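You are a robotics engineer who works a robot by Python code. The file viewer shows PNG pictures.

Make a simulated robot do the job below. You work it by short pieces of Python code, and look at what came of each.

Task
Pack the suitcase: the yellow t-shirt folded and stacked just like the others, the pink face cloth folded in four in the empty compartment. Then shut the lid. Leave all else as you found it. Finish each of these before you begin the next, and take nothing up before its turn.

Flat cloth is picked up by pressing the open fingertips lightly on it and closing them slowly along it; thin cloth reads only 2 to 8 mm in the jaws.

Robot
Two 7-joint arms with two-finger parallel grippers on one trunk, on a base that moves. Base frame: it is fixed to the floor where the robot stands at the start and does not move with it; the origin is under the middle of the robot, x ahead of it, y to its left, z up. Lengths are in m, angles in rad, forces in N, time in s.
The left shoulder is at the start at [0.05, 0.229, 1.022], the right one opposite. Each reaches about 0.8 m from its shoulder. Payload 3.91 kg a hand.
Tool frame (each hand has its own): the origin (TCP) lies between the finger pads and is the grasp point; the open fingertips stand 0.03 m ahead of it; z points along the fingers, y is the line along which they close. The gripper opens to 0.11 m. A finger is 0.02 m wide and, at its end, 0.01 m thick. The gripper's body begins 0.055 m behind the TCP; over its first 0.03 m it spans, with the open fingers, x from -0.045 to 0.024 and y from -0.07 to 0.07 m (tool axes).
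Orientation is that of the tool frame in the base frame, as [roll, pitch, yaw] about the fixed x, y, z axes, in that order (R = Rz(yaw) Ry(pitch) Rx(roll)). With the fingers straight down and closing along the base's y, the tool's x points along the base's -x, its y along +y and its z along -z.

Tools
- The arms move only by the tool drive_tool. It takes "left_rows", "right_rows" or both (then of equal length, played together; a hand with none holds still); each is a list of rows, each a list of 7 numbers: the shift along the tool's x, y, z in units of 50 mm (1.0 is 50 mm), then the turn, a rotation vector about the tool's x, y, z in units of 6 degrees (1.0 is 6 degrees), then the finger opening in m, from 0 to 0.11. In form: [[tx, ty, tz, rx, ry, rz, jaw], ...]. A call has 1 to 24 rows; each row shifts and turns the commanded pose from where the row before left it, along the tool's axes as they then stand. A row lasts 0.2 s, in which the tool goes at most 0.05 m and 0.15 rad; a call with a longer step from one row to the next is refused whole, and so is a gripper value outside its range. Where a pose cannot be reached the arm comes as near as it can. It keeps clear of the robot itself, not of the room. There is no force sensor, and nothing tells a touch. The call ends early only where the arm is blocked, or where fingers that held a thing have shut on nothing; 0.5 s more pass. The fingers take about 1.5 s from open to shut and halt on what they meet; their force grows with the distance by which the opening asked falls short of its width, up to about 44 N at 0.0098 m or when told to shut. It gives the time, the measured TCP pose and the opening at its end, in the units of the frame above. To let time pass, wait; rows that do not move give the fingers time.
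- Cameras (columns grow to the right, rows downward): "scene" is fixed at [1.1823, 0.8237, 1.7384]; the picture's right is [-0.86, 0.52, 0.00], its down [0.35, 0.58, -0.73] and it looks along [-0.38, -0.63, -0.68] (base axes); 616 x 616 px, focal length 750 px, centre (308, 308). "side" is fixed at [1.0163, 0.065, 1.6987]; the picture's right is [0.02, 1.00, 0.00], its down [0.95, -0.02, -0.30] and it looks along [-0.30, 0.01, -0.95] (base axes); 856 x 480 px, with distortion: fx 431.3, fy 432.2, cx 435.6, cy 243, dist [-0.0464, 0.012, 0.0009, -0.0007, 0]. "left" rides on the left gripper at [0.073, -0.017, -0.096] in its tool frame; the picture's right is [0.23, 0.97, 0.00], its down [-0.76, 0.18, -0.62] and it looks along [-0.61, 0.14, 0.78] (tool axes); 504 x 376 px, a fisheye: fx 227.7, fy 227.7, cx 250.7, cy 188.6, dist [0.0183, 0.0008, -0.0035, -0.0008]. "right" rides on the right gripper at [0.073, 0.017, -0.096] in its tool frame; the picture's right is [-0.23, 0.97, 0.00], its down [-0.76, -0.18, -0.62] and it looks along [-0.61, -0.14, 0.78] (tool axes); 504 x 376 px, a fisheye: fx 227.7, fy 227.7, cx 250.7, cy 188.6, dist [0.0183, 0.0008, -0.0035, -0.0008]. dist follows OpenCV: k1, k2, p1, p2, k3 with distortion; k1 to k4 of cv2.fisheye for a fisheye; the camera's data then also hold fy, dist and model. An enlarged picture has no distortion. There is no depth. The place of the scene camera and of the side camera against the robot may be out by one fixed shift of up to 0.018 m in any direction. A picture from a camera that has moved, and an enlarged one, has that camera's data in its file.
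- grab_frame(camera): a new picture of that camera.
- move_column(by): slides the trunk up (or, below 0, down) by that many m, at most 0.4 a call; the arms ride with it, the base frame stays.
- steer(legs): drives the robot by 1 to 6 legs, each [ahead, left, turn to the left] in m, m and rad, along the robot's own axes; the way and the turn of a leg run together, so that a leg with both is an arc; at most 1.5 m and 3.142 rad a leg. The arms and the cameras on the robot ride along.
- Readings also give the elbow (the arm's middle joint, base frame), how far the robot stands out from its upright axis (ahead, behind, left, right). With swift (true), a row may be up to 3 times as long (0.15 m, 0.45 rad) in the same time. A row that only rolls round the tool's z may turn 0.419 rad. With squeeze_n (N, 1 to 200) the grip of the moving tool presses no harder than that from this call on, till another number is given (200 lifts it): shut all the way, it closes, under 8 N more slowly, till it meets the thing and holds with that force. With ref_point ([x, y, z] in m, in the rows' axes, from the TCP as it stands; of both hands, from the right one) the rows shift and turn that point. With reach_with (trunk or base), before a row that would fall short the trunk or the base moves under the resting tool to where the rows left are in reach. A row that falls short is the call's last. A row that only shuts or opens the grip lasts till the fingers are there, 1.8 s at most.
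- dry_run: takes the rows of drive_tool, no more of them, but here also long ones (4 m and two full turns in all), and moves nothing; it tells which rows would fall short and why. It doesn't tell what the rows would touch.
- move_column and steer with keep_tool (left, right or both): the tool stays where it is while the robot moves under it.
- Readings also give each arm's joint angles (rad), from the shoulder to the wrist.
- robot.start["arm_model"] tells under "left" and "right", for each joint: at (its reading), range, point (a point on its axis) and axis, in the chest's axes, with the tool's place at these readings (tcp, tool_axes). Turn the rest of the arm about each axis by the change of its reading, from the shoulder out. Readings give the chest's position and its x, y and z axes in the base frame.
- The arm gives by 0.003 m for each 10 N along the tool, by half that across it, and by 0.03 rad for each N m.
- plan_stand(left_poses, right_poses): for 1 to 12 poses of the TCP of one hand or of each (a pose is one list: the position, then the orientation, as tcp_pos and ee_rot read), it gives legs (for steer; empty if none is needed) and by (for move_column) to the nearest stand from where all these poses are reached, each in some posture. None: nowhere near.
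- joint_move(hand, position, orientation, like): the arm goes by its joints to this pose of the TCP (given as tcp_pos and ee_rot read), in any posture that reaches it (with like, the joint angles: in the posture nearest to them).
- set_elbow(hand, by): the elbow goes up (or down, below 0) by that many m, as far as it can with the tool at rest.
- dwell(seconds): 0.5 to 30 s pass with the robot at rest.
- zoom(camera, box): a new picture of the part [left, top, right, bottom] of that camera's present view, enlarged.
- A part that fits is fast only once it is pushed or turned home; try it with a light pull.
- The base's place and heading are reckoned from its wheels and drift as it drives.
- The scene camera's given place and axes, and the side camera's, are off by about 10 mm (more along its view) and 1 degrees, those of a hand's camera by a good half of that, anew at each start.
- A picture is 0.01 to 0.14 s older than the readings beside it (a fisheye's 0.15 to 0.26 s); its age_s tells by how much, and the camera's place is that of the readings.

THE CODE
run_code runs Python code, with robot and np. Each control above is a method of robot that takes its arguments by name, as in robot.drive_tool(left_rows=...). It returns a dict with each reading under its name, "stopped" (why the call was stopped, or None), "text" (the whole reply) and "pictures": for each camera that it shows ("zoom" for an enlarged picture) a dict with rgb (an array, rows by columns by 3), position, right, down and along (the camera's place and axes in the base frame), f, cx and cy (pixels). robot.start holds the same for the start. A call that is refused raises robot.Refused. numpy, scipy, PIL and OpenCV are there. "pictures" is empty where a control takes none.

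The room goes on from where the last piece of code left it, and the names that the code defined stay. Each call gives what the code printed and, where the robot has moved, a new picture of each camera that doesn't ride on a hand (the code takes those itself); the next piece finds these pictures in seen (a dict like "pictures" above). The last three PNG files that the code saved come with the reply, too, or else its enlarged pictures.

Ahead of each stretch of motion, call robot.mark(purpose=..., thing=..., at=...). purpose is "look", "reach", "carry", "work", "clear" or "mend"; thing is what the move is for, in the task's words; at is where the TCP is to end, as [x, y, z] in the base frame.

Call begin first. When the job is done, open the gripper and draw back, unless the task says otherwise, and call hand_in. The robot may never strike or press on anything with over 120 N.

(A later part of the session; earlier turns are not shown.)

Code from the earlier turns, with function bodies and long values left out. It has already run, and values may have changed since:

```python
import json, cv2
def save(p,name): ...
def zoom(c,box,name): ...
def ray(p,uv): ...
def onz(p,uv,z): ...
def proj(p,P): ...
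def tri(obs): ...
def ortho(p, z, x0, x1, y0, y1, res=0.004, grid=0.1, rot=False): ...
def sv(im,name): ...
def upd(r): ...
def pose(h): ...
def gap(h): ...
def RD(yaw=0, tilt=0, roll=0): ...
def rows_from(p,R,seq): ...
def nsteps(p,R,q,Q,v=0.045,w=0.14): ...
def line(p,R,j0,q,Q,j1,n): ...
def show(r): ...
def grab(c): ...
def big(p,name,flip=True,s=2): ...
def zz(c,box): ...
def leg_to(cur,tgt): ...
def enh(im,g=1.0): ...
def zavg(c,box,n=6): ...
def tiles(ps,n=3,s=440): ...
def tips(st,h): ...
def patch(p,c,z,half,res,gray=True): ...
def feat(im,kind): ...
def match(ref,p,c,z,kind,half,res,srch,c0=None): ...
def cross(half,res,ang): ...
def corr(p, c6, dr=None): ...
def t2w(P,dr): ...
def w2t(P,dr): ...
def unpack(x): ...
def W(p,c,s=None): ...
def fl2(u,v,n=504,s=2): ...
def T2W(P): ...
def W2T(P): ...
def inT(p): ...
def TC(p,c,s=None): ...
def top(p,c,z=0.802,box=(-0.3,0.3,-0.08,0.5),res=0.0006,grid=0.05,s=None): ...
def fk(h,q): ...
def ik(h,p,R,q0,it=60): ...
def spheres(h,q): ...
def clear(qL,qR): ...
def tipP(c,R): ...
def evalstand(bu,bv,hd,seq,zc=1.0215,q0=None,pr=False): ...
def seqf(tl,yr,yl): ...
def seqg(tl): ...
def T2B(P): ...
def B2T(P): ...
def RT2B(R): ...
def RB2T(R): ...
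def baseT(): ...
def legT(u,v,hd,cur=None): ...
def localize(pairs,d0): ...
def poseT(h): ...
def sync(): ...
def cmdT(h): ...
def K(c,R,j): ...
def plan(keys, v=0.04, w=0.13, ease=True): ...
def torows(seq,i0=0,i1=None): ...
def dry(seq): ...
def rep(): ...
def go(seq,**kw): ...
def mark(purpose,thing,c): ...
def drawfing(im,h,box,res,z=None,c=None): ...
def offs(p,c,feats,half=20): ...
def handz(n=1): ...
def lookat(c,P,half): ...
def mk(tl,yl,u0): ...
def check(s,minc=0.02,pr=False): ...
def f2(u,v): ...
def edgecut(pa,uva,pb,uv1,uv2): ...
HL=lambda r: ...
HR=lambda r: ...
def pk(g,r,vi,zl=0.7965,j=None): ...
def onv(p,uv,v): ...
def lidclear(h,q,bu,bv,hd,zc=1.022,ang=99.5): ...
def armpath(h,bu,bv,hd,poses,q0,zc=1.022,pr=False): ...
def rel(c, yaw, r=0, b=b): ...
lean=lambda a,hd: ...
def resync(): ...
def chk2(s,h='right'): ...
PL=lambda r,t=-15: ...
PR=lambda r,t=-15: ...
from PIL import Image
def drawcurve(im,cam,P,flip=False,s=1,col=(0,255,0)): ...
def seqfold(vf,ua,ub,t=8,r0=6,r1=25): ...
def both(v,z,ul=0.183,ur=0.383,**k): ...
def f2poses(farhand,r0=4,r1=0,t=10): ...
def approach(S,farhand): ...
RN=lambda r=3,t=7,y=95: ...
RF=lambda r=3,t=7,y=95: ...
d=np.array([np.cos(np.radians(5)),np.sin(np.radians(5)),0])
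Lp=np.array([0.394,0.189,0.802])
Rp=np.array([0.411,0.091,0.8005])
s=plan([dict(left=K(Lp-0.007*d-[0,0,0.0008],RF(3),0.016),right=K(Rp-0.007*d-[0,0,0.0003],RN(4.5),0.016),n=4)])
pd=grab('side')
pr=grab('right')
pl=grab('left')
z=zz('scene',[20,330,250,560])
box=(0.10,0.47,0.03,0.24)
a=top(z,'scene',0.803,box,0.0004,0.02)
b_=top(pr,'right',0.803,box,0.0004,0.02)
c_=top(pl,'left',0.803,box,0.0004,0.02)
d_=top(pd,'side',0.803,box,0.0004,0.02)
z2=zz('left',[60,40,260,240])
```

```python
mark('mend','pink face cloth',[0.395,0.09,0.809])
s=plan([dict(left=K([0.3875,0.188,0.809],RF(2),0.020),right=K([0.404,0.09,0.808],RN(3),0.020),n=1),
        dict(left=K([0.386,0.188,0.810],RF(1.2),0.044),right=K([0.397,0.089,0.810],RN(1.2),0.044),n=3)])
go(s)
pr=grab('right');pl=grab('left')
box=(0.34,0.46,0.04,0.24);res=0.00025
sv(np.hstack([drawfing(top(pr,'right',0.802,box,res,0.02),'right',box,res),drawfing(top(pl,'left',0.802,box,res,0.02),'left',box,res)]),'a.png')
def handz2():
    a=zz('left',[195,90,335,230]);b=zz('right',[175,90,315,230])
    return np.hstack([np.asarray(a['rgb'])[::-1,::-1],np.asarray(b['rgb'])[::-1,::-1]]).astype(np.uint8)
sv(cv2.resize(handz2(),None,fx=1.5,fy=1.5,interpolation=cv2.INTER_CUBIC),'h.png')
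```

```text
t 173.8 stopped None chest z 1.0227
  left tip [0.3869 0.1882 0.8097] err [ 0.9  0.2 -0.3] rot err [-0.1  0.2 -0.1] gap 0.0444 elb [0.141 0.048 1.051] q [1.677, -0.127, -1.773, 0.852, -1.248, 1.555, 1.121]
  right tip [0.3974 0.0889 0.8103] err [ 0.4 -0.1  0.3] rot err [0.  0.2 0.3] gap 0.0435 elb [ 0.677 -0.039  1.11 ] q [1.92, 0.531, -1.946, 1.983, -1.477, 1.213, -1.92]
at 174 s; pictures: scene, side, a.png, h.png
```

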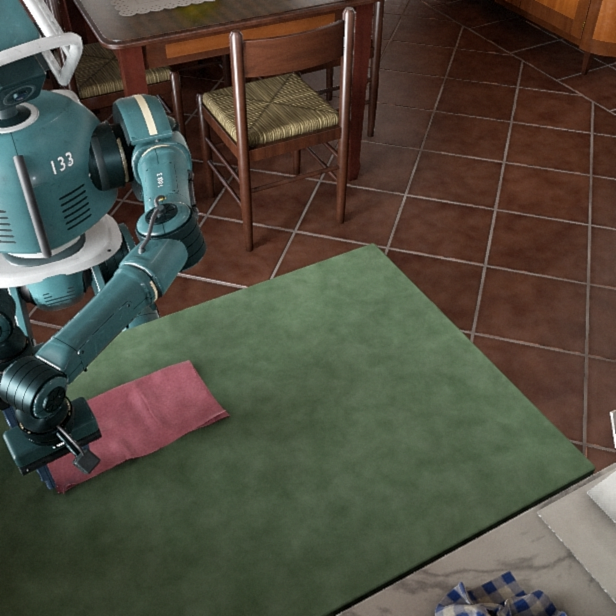

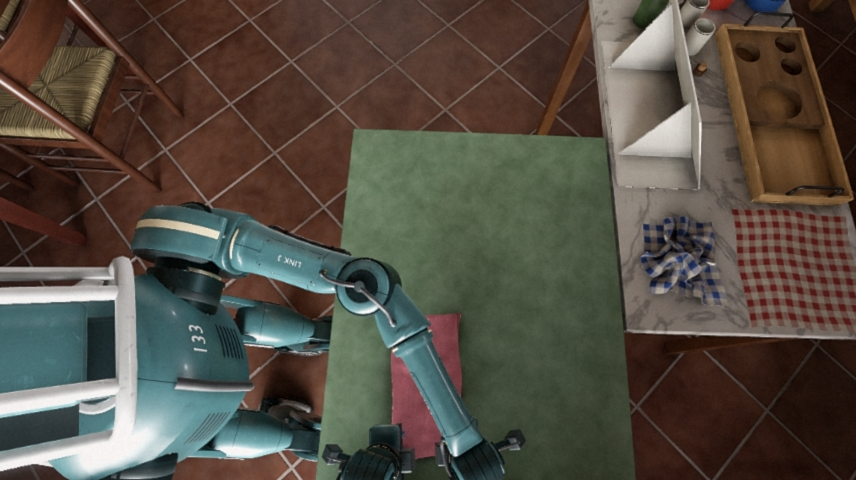

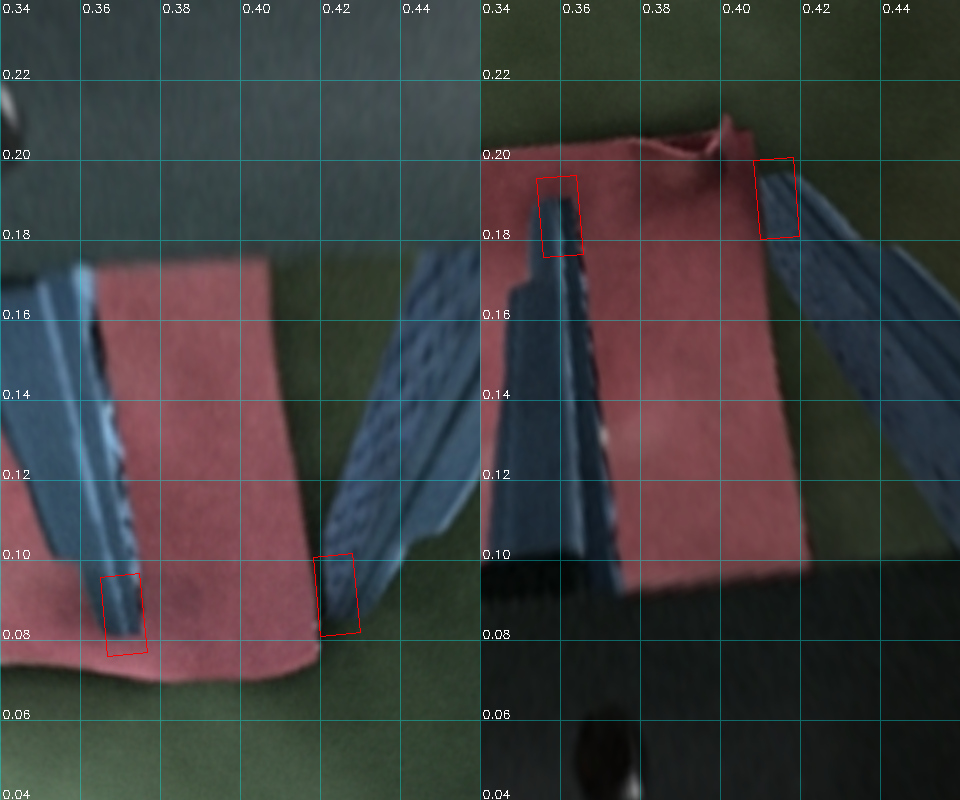

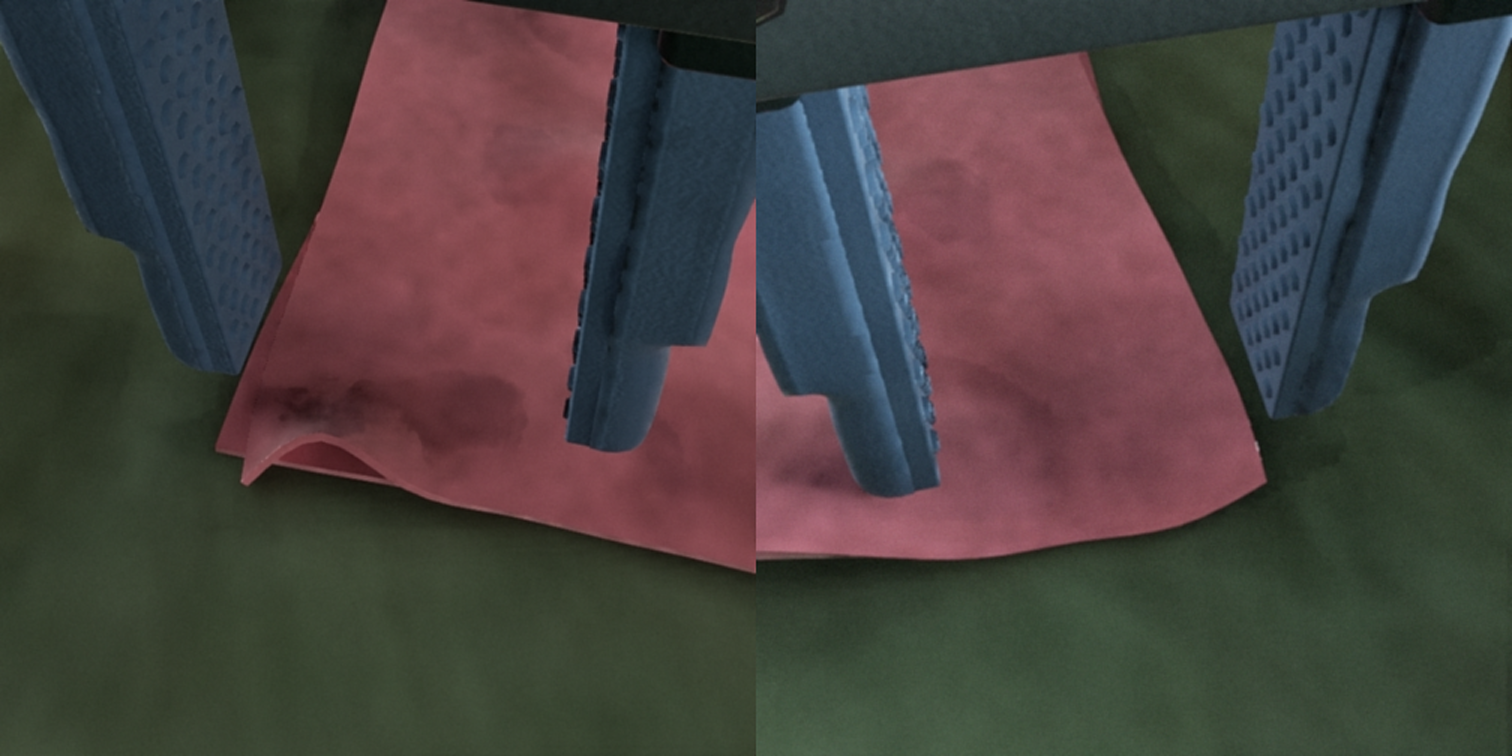

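```python
Lp=np.array([0.3885,0.189,0.7995]);Rp=np.array([0.3995,0.089,0.7995])
s=plan([dict(left=K(Lp+[0,0,0.006],RF(1.0),0.044),right=K(Rp+[0,0,0.006],RN(1.0),0.044),n=1),dict(left=K(Lp,RF(1.0),0.044),right=K(Rp,RN(1.0),0.044),n=2),
        dict(left=K(Lp-0.007*d,RF(1.3),0.030),right=K(Rp-0.007*d,RN(1.3),0.030),n=4)])
go(s);sv(cv2.resize(handz2(),None,fx=1.5,fy=1.5,interpolation=cv2.INTER_CUBIC),'h.png')
```

```text
t 175.6 stopped None chest z 1.0228
  left tip [0.3839 0.1886 0.8025] err [2.4 0.2 3. ] rot err [ 0.3 -0.3 -0.1] gap 0.0303 elb [0.136 0.05  1.048] q [1.665, -0.11, -1.778, 0.874, -1.257, 1.532, 1.124]
  right tip [0.3928 0.0883 0.8026] err [ 0.3 -0.   3.1] rot err [0.3 0.2 0.2] gap 0.0297 elb [ 0.672 -0.035  1.106] q [1.901, 0.517, -1.951, 1.983, -1.501, 1.201, -1.897]
at 176 s; pictures: scene, side, h.png
```

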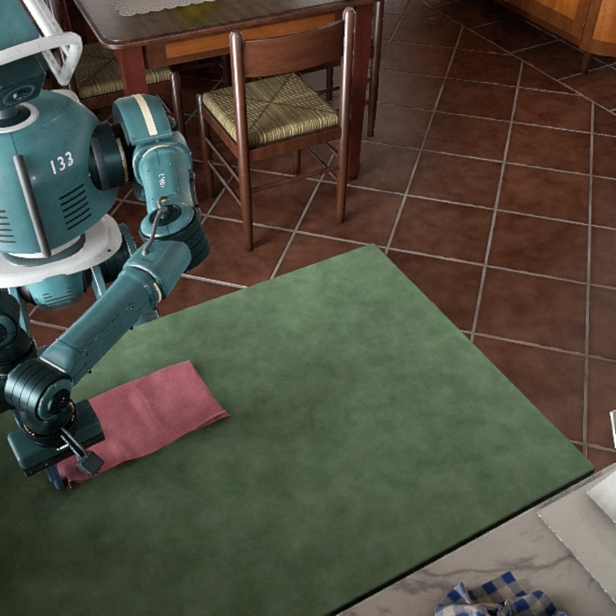

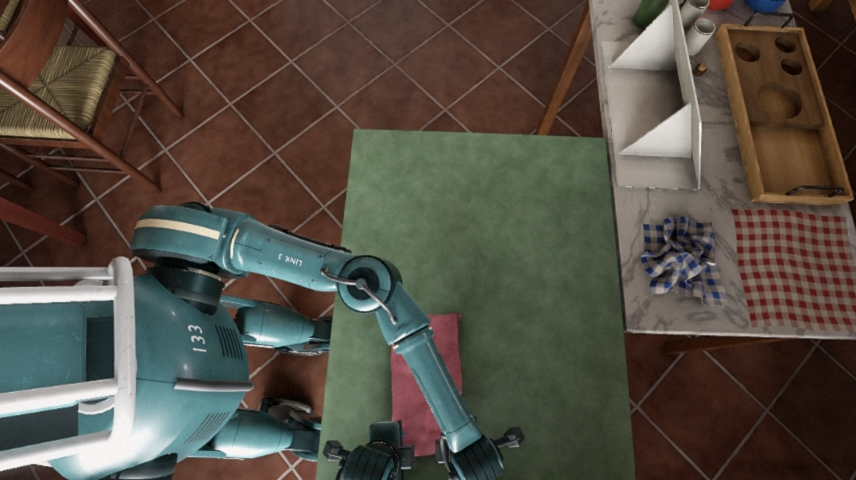

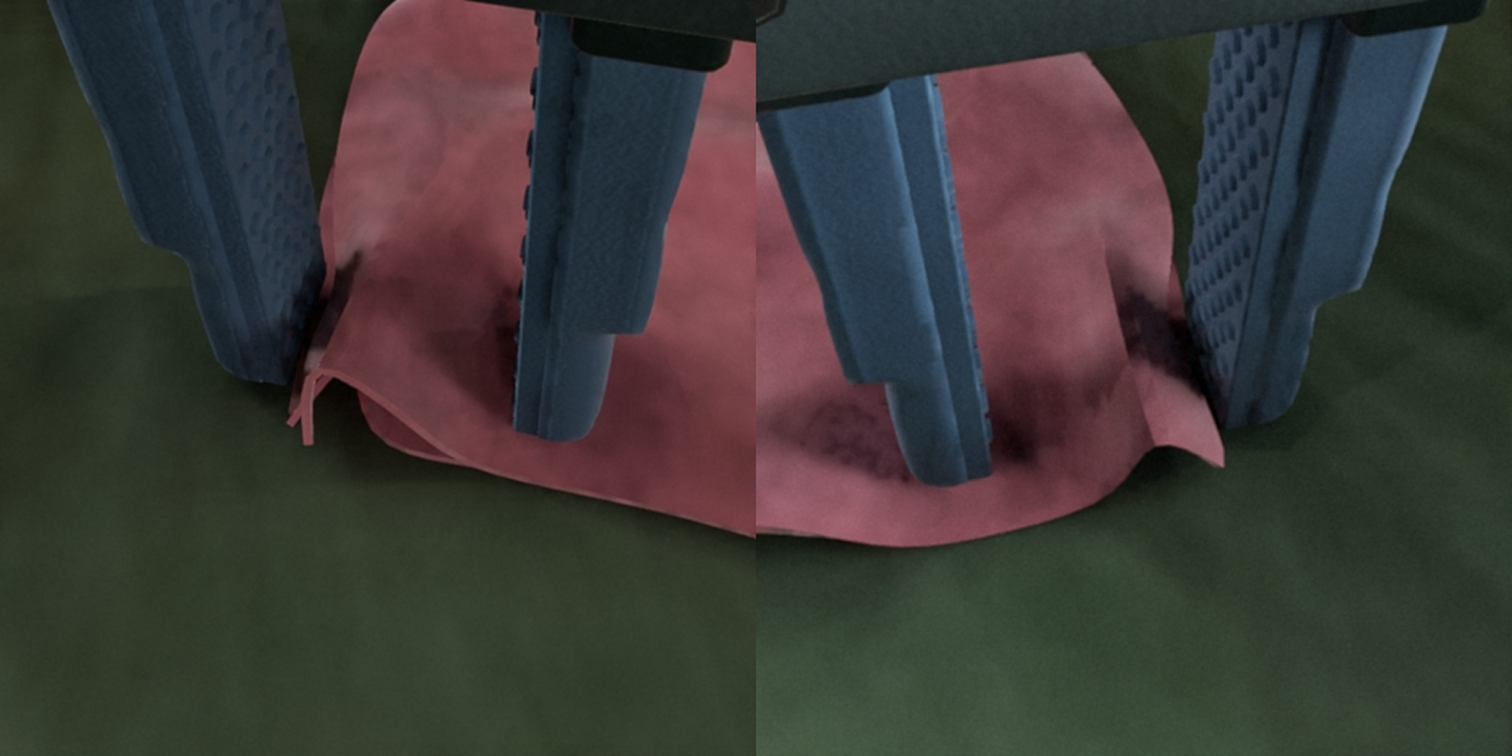

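```python
mark('reach','pink face cloth',Rp-0.02*d)
s=plan([dict(left=K(Lp-0.0155*d,RF(1.6),0.013),right=K(Rp-0.0155*d,RN(1.6),0.013),n=4),dict(left=K(Lp-0.021*d+[0,0,0.0005],RF(1.6),0.0),right=K(Rp-0.021*d+[0,0,0.0005],RN(1.6),0.0),n=3)])
go(s);sv(cv2.resize(handz2(),None,fx=1.5,fy=1.5,interpolation=cv2.INTER_CUBIC),'h.png')
```

```text
t 177.6 stopped None chest z 1.0228
  left tip [0.37   0.1867 0.8031] err [ 2.4 -0.5  3.1] rot err [ 0.  -0.1 -0.2] gap 0.0039 elb [0.122 0.053 1.051] q [1.674, -0.061, -1.782, 0.942, -1.257, 1.532, 1.14]
  right tip [0.3793 0.0877 0.8029] err [0.7 0.5 2.9] rot err [ 0.3  0.1 -0. ] gap 0.0054 elb [ 0.662 -0.029  1.106] q [1.894, 0.478, -1.937, 1.965, -1.496, 1.201, -1.871]
at 178 s; pictures: scene, side, h.png
```

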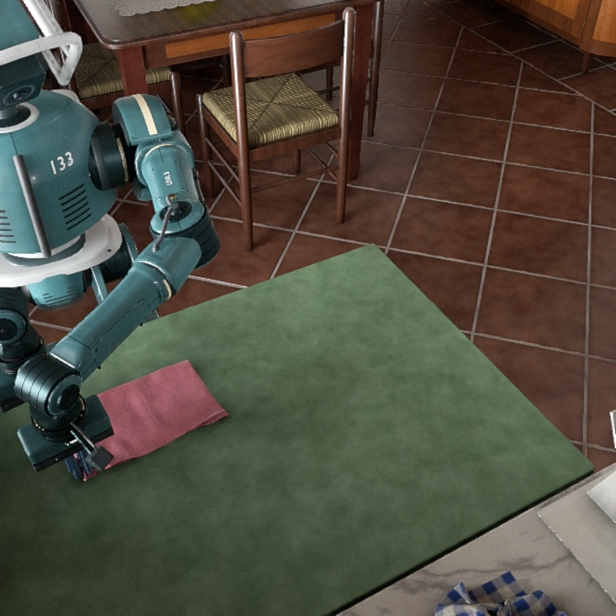

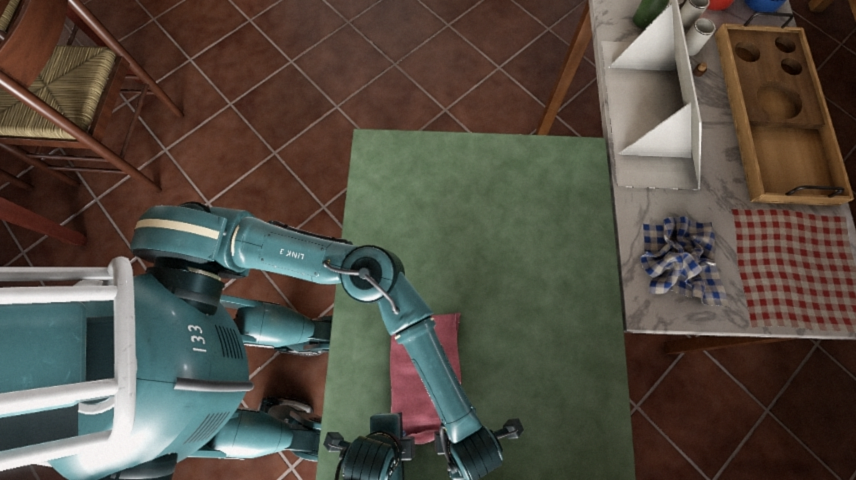

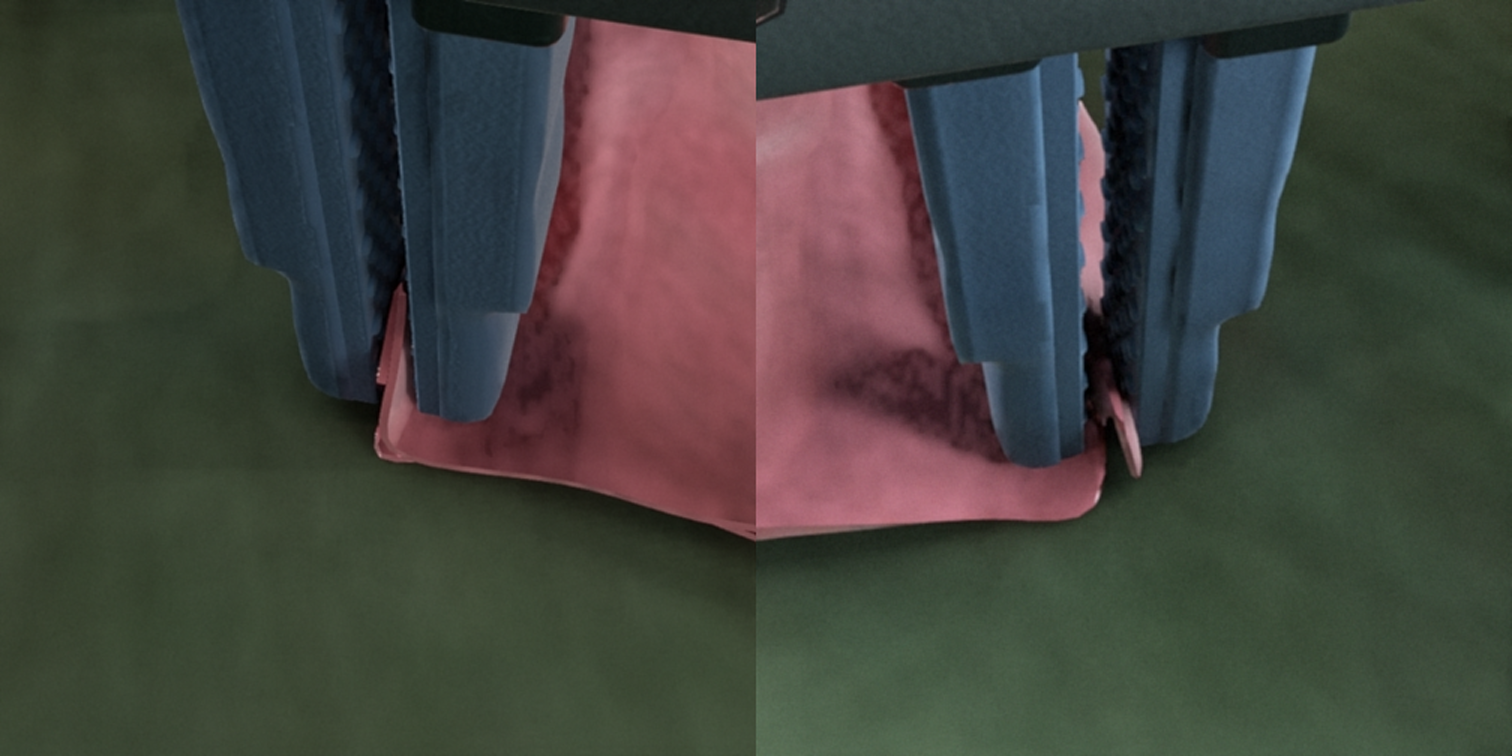

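```python
def fk2(k,z,r=0,j=0.0,**kw):
    # k: 0 at the start, 1 at the end of the fold
    return dict(left=K([0.368+(0.181-0.368)*k,0.1875+(0.179-0.1875)*k,z],RF(r),j),right=K([0.3787+(0.188-0.3787)*k,0.087+(0.0795-0.087)*k,z],RN(r),j),**kw)
s=plan([fk2(0.02,0.825,1,n=2),fk2(0.17,0.862,0,n=2),fk2(0.37,0.882,0,n=2),fk2(0.58,0.882,0,n=2),fk2(0.8,0.862,0,n=2),fk2(0.93,0.835,0,n=2)])
if check(s,0.015):
    mark('work','pink face cloth',[0.188,0.08,0.815]);go(s)
    ps=grab('scene');pd=grab('side');pr=grab('right');pl=grab('left')
    z=zz('scene',[60,300,290,530]);Image.fromarray(np.asarray(z['rgb']).astype(np.uint8)).resize((1040,1040),Image.LANCZOS).save('b.png')
    big(pr,'r.png');big(pl,'l.png')
```

```text
12 rows; model err/arm clear/body clear/q4 [0.0002 0.0227 0.1295 0.983 ] every row is in reach
t 180.5 stopped None chest z 1.0223
  left tip [0.195  0.1793 0.8349] err [ 0.9 -0.3 -0.1] rot err [-0.4 -0.1 -0.2] gap 0.0036 elb [-0.053  0.035  1.078] q [1.789, 0.508, -1.796, 1.478, -1.255, 1.531, 1.1]
  right tip [0.2015 0.0792 0.8353] err [ 0.1 -0.9  0.3] rot err [ 0.3 -0.2  0. ] gap 0.0054 elb [0.491 0.004 1.124] q [1.925, -0.089, -1.82, 1.562, -1.333, 1.292, -1.723]
at 180 s; pictures: scene, side, b.png, r.png, l.png
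```

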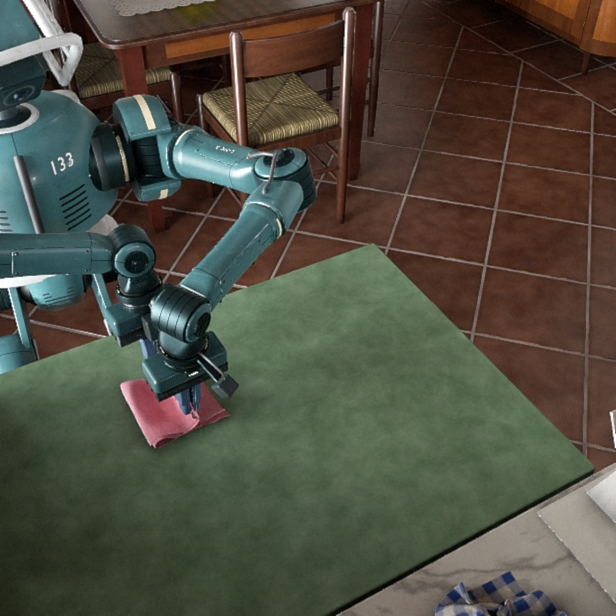

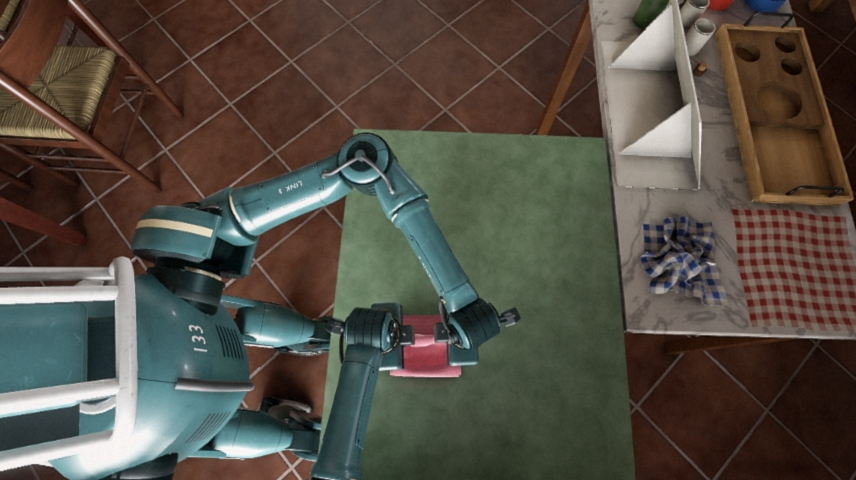

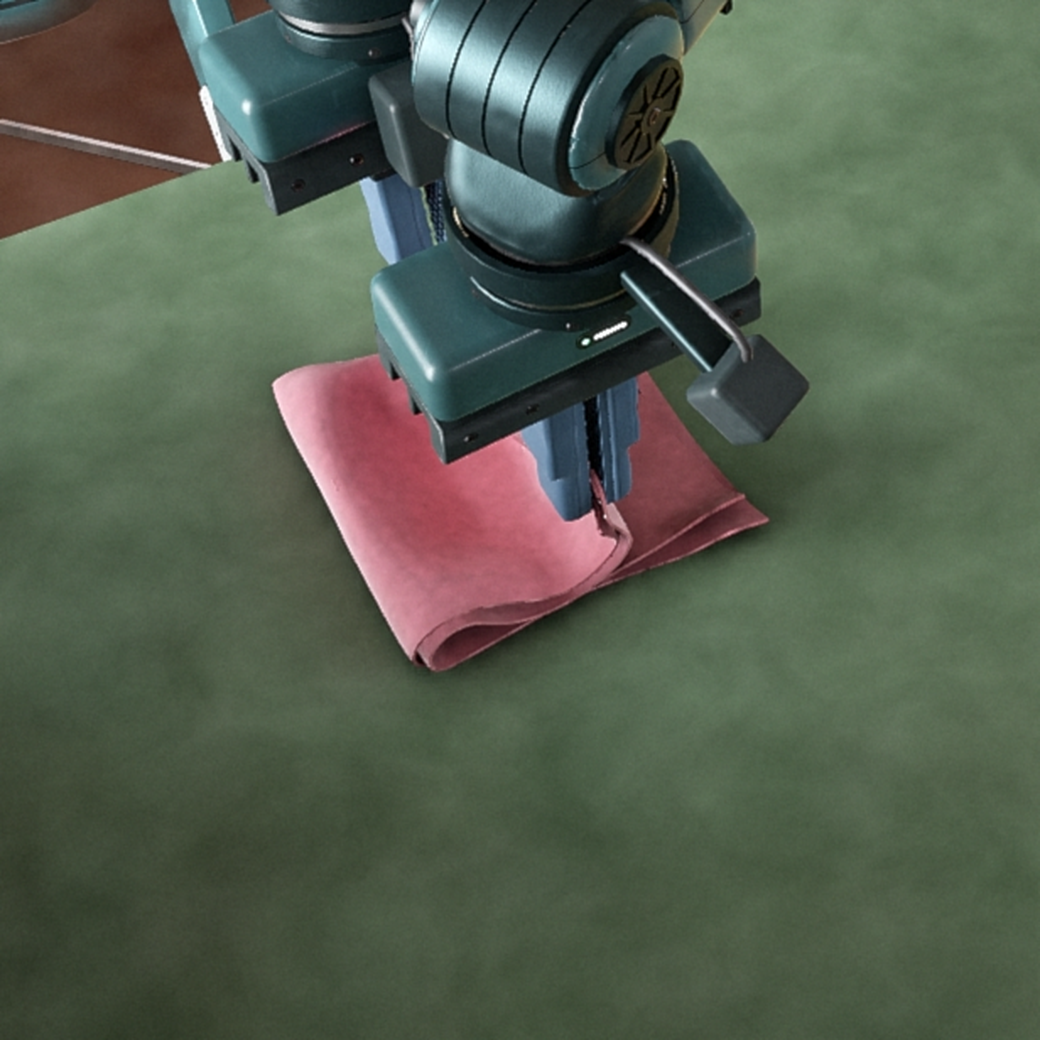

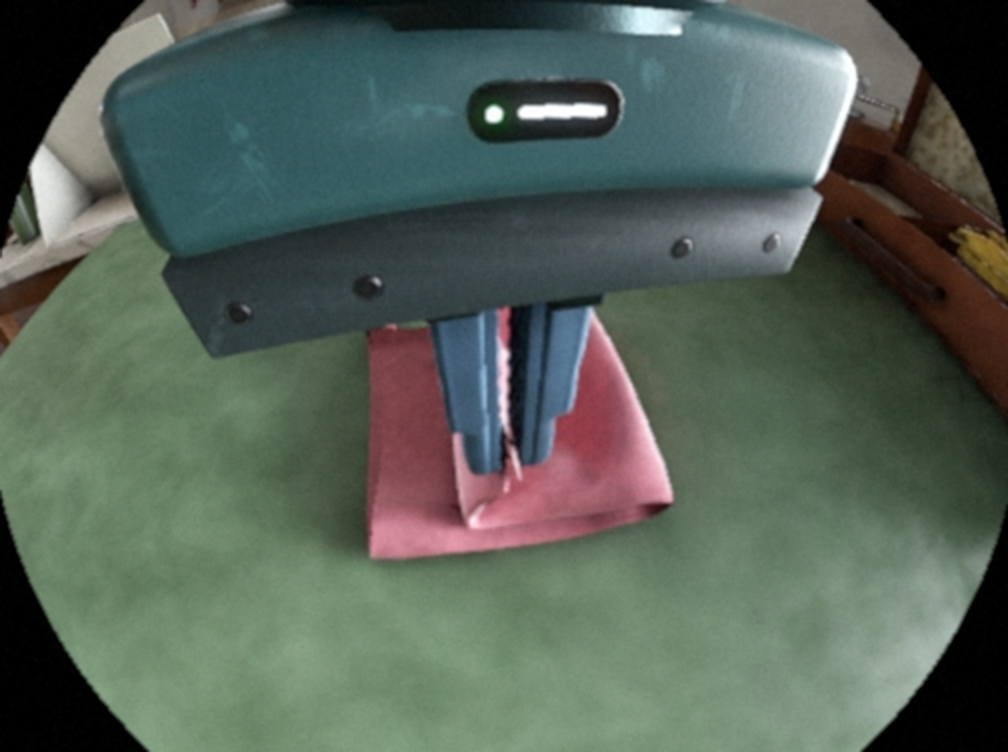

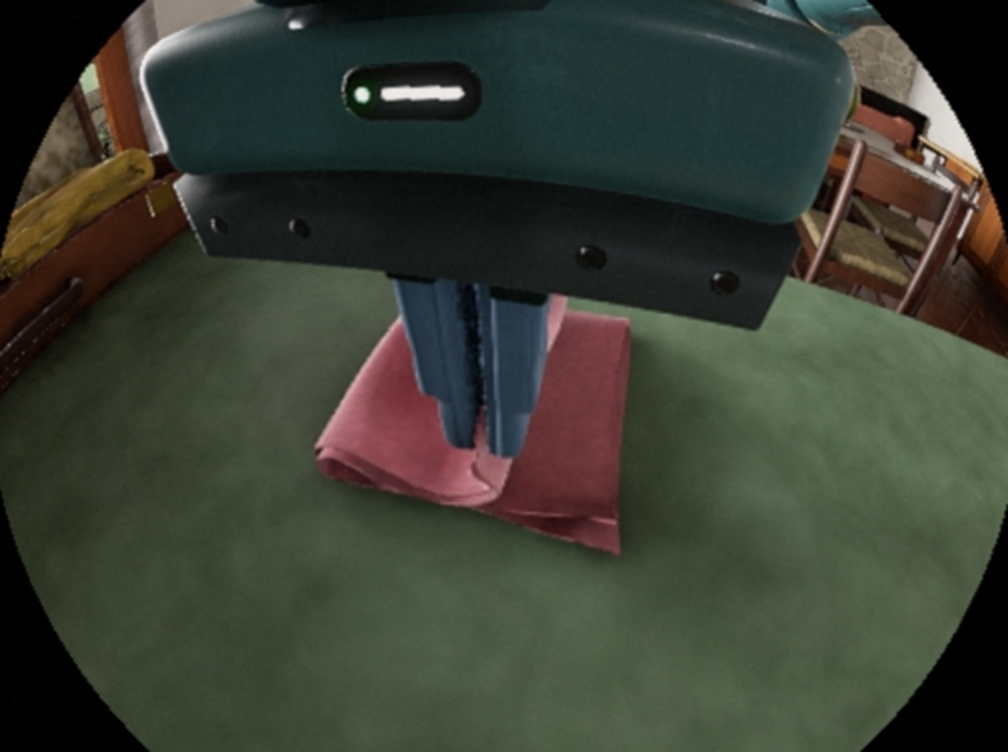

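```python
box=(0.11,0.32,0.04,0.23);res=0.00035
a=top(z,'scene',0.803,box,res,0.02);a2=top(pd,'side',0.812,box,res,0.02);b_=top(pr,'right',0.803,box,res,0.02);c_=top(pl,'left',0.803,box,res,0.02)
b2=top(pr,'right',0.812,box,res,0.02);c2=top(pl,'left',0.812,box,res,0.02)
sv(np.vstack([np.hstack([a,b_,c_]),np.hstack([a2,b2,c2])]),'a.png')
z2=zz('left',[170,70,360,200]);z3=zz('right',[150,70,340,200])
sv(cv2.resize(np.hstack([np.asarray(z2['rgb'])[::-1,::-1],np.asarray(z3['rgb'])[::-1,::-1]]).astype(np.uint8),None,fx=1.7,fy=1.7,interpolation=cv2.INTER_CUBIC),'h.png')
```

```text
at 180 s; pictures: a.png, h.png
```

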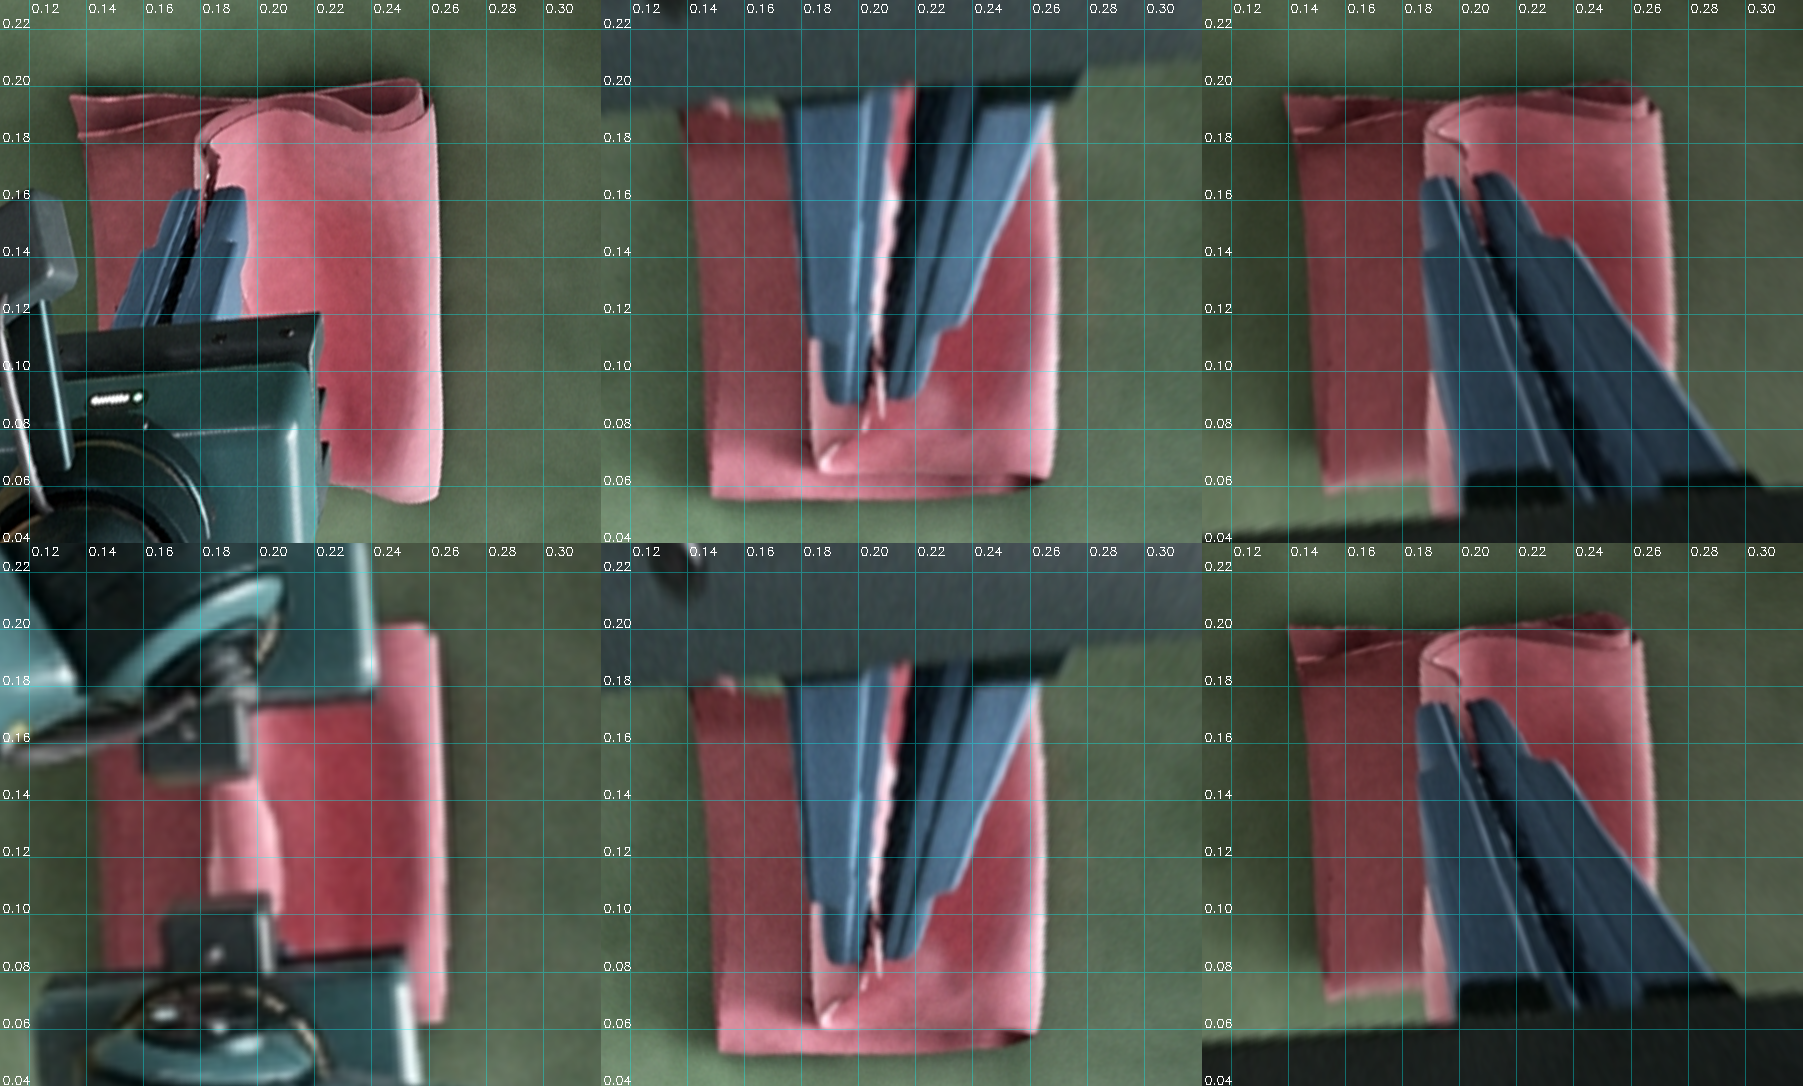

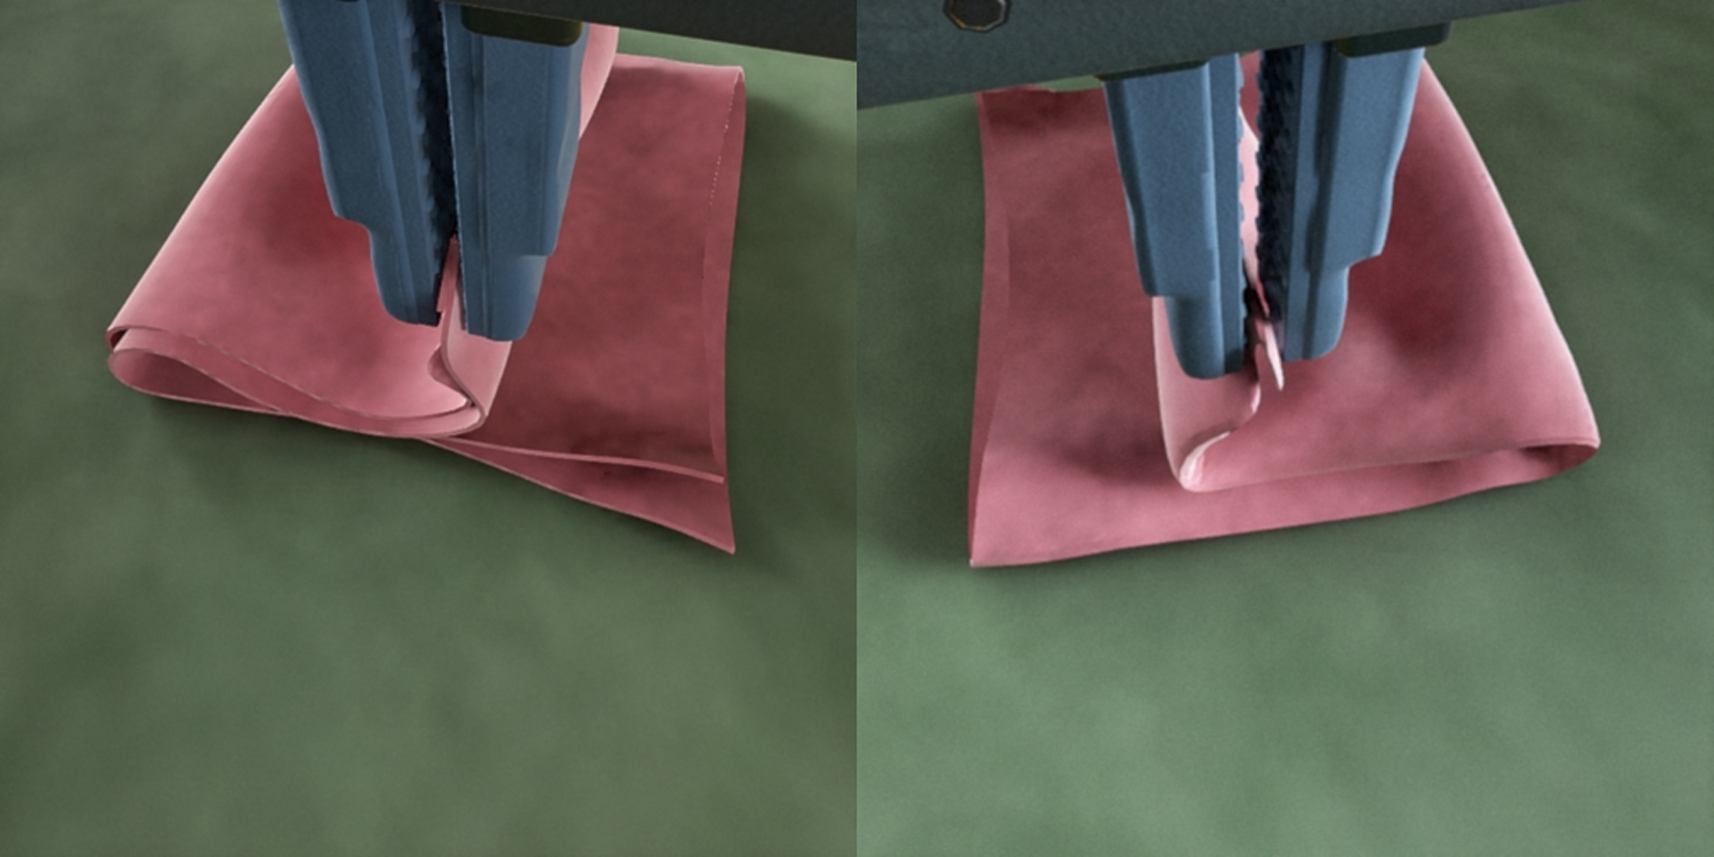

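```python
def fk3(du,z,rl,rr,j,**kw): return dict(left=K([0.170+du,0.180,z],RF(rl),j),right=K([0.177+du,0.078,z],RN(rr),j),**kw)
s=plan([fk3(0.008,0.826,-7,-3,0,n=2),fk3(0,0.818,-12,-6,0,n=2)])
s2=plan([fk3(0.008,0.826,-7,-3,0,n=2),fk3(0,0.818,-12,-6,0,n=2),fk3(-0.002,0.819,-12,-6,0.04,n=3),fk3(-0.012,0.832,-12,-5,0.056,n=2),fk3(-0.018,0.865,-8,0,0.056,n=2)])
if check(s2,0.015):
    go(s)
    mark('clear','pink face cloth',[0.159,0.078,0.865])
    go({h:x[4:] for h,x in s2.items()})
    ps=grab('scene');pd=grab('side');pr=grab('right');pl=grab('left')
    z=zz('scene',[60,300,290,530]);Image.fromarray(np.asarray(z['rgb']).astype(np.uint8)).resize((1040,1040),Image.LANCZOS).save('b.png')
    big(pr,'r.png');big(pl,'l.png')
```

```text
11 rows; model err/arm clear/body clear/q4 [0.0001 0.0239 0.1279 1.3644] every row is in reach
t 181.7 stopped None chest z 1.0223
  left tip [0.1713 0.1798 0.8179] err [ 1.3 -0.2 -0.1] rot err [-0.2  0.3 -0.1] gap 0.0036 elb [-0.107  0.012  1.055] q [1.717, 0.705, -1.751, 1.581, -1.244, 1.375, 1.016]
  right tip [0.1769 0.077  0.8187] err [-0.1 -1.   0.7] rot err [0.1 0.2 0.3] gap 0.0051 elb [ 0.443 -0.     1.114] q [1.904, -0.248, -1.852, 1.41, -1.323, 1.361, -1.723]
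t 188.8 stopped None chest z 1.0223
  left tip [0.153  0.1805 0.8655] err [1.  0.5 0.5] rot err [ 0.1  0.1 -0.2] gap 0.0558 elb [-0.108  0.008  1.078] q [1.808, 0.703, -1.726, 1.559, -1.215, 1.518, 1.016]
  right tip [0.1585 0.0763 0.8655] err [-0.5 -1.7  0.5] rot err [0.1 0.  0.4] gap 0.0564 elb [ 0.453 -0.003  1.129] q [1.946, -0.209, -1.749, 1.401, -1.283, 1.37, -1.756]
at 189 s; pictures: scene, side, b.png, r.png, l.png
```

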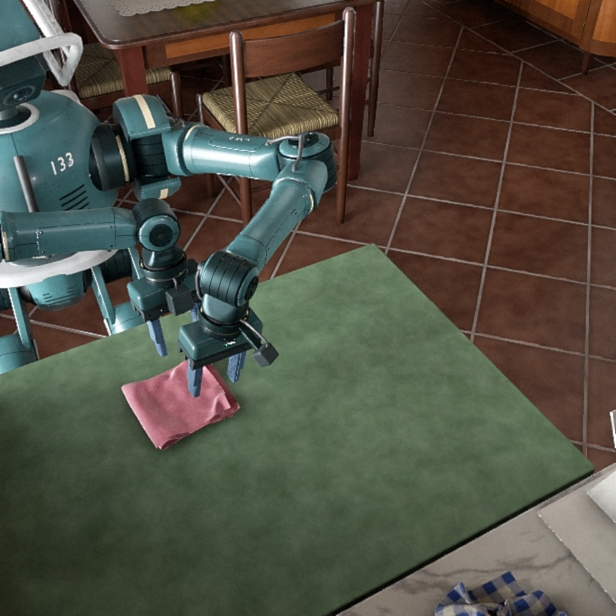

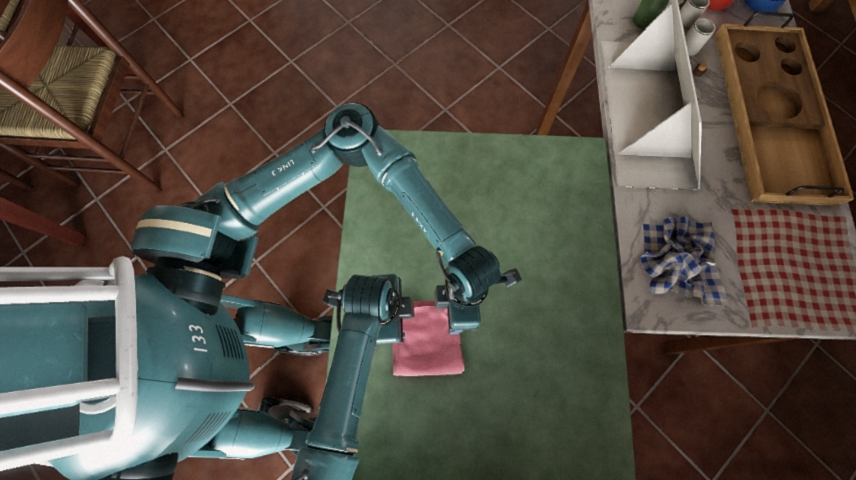

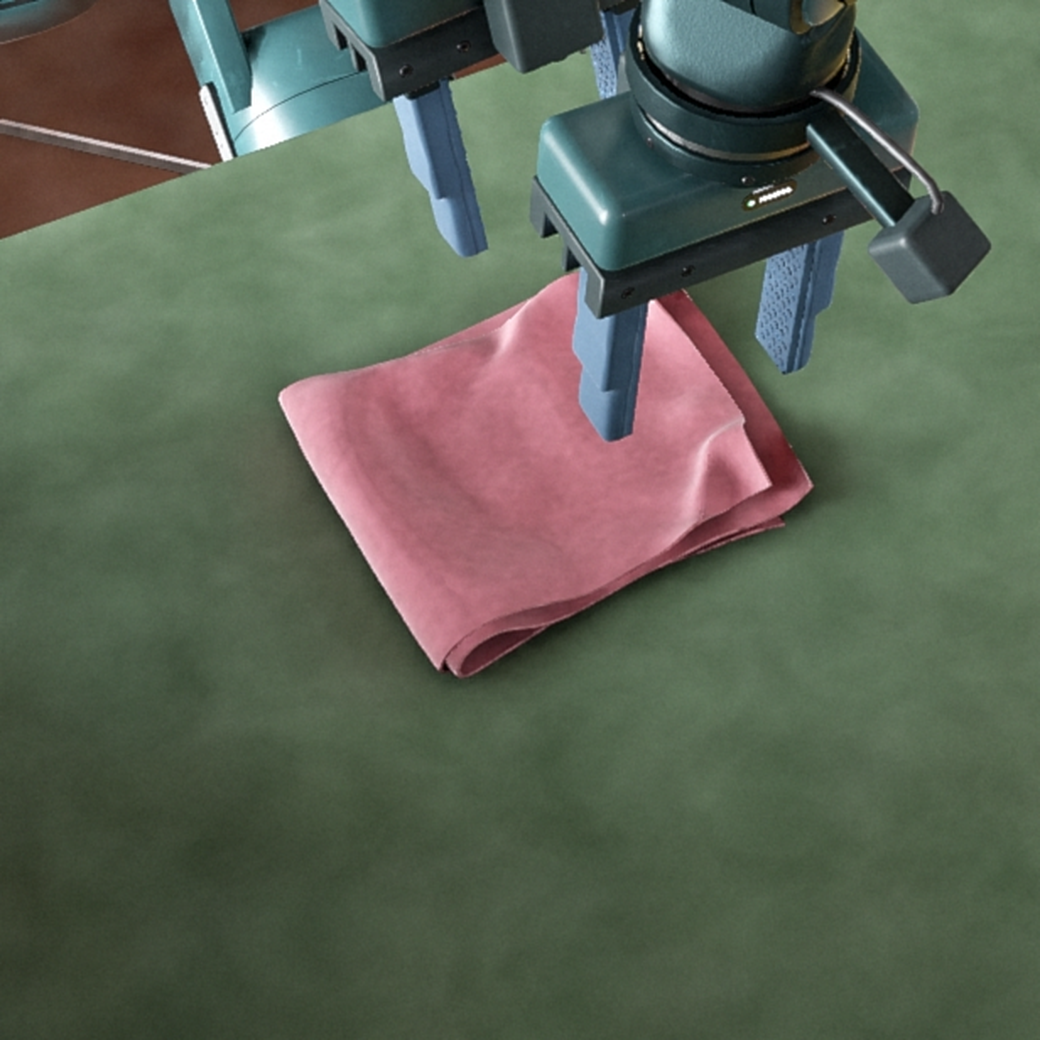

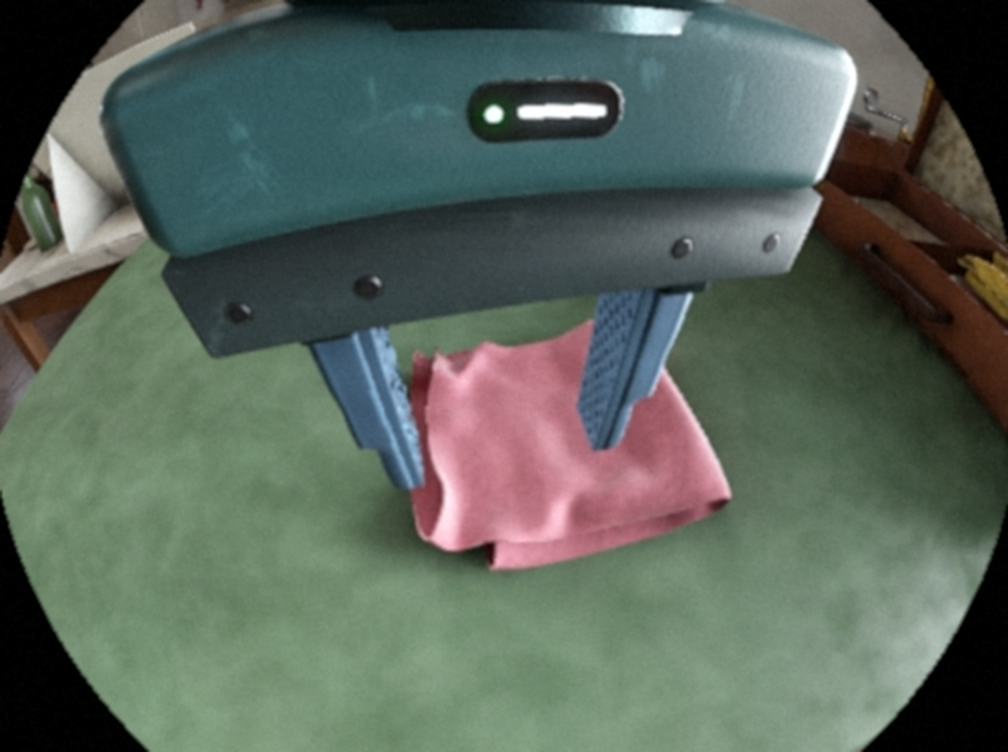

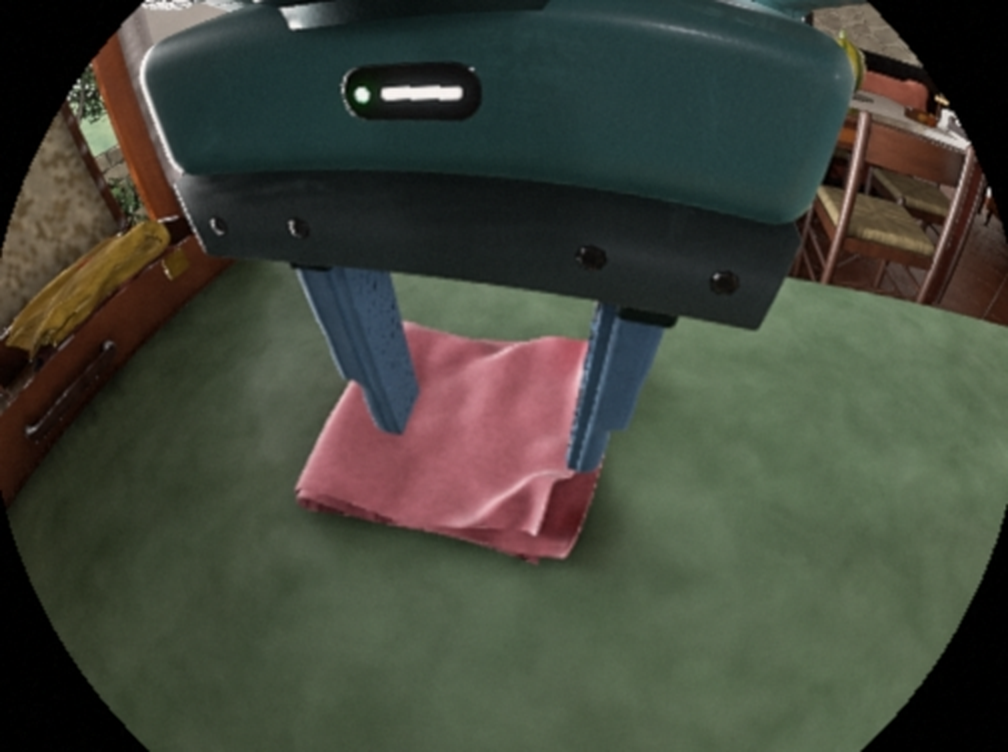

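```python
box=(0.08,0.29,0.04,0.23);res=0.00035
a=top(z,'scene',0.803,box,res,0.02);a2=top(pd,'side',0.808,box,res,0.02);b_=top(pr,'right',0.803,box,res,0.02);c_=top(pl,'left',0.803,box,res,0.02)
z2=zz('left',[180,70,370,230]);z3=zz('right',[125,70,315,230])
b2=top(z3,'right',0.81,box,res,0.02);c2=top(z2,'left',0.81,box,res,0.02)
sv(np.vstack([np.hstack([a,b_,c_]),np.hstack([a2,b2,c2])]),'a.png')
sv(cv2.resize(np.hstack([np.asarray(z2['rgb'])[::-1,::-1],np.asarray(z3['rgb'])[::-1,::-1]]).astype(np.uint8),None,fx=1.7,fy=1.7,interpolation=cv2.INTER_CUBIC),'h.png')
```

```text
at 189 s; pictures: a.png, h.png
```

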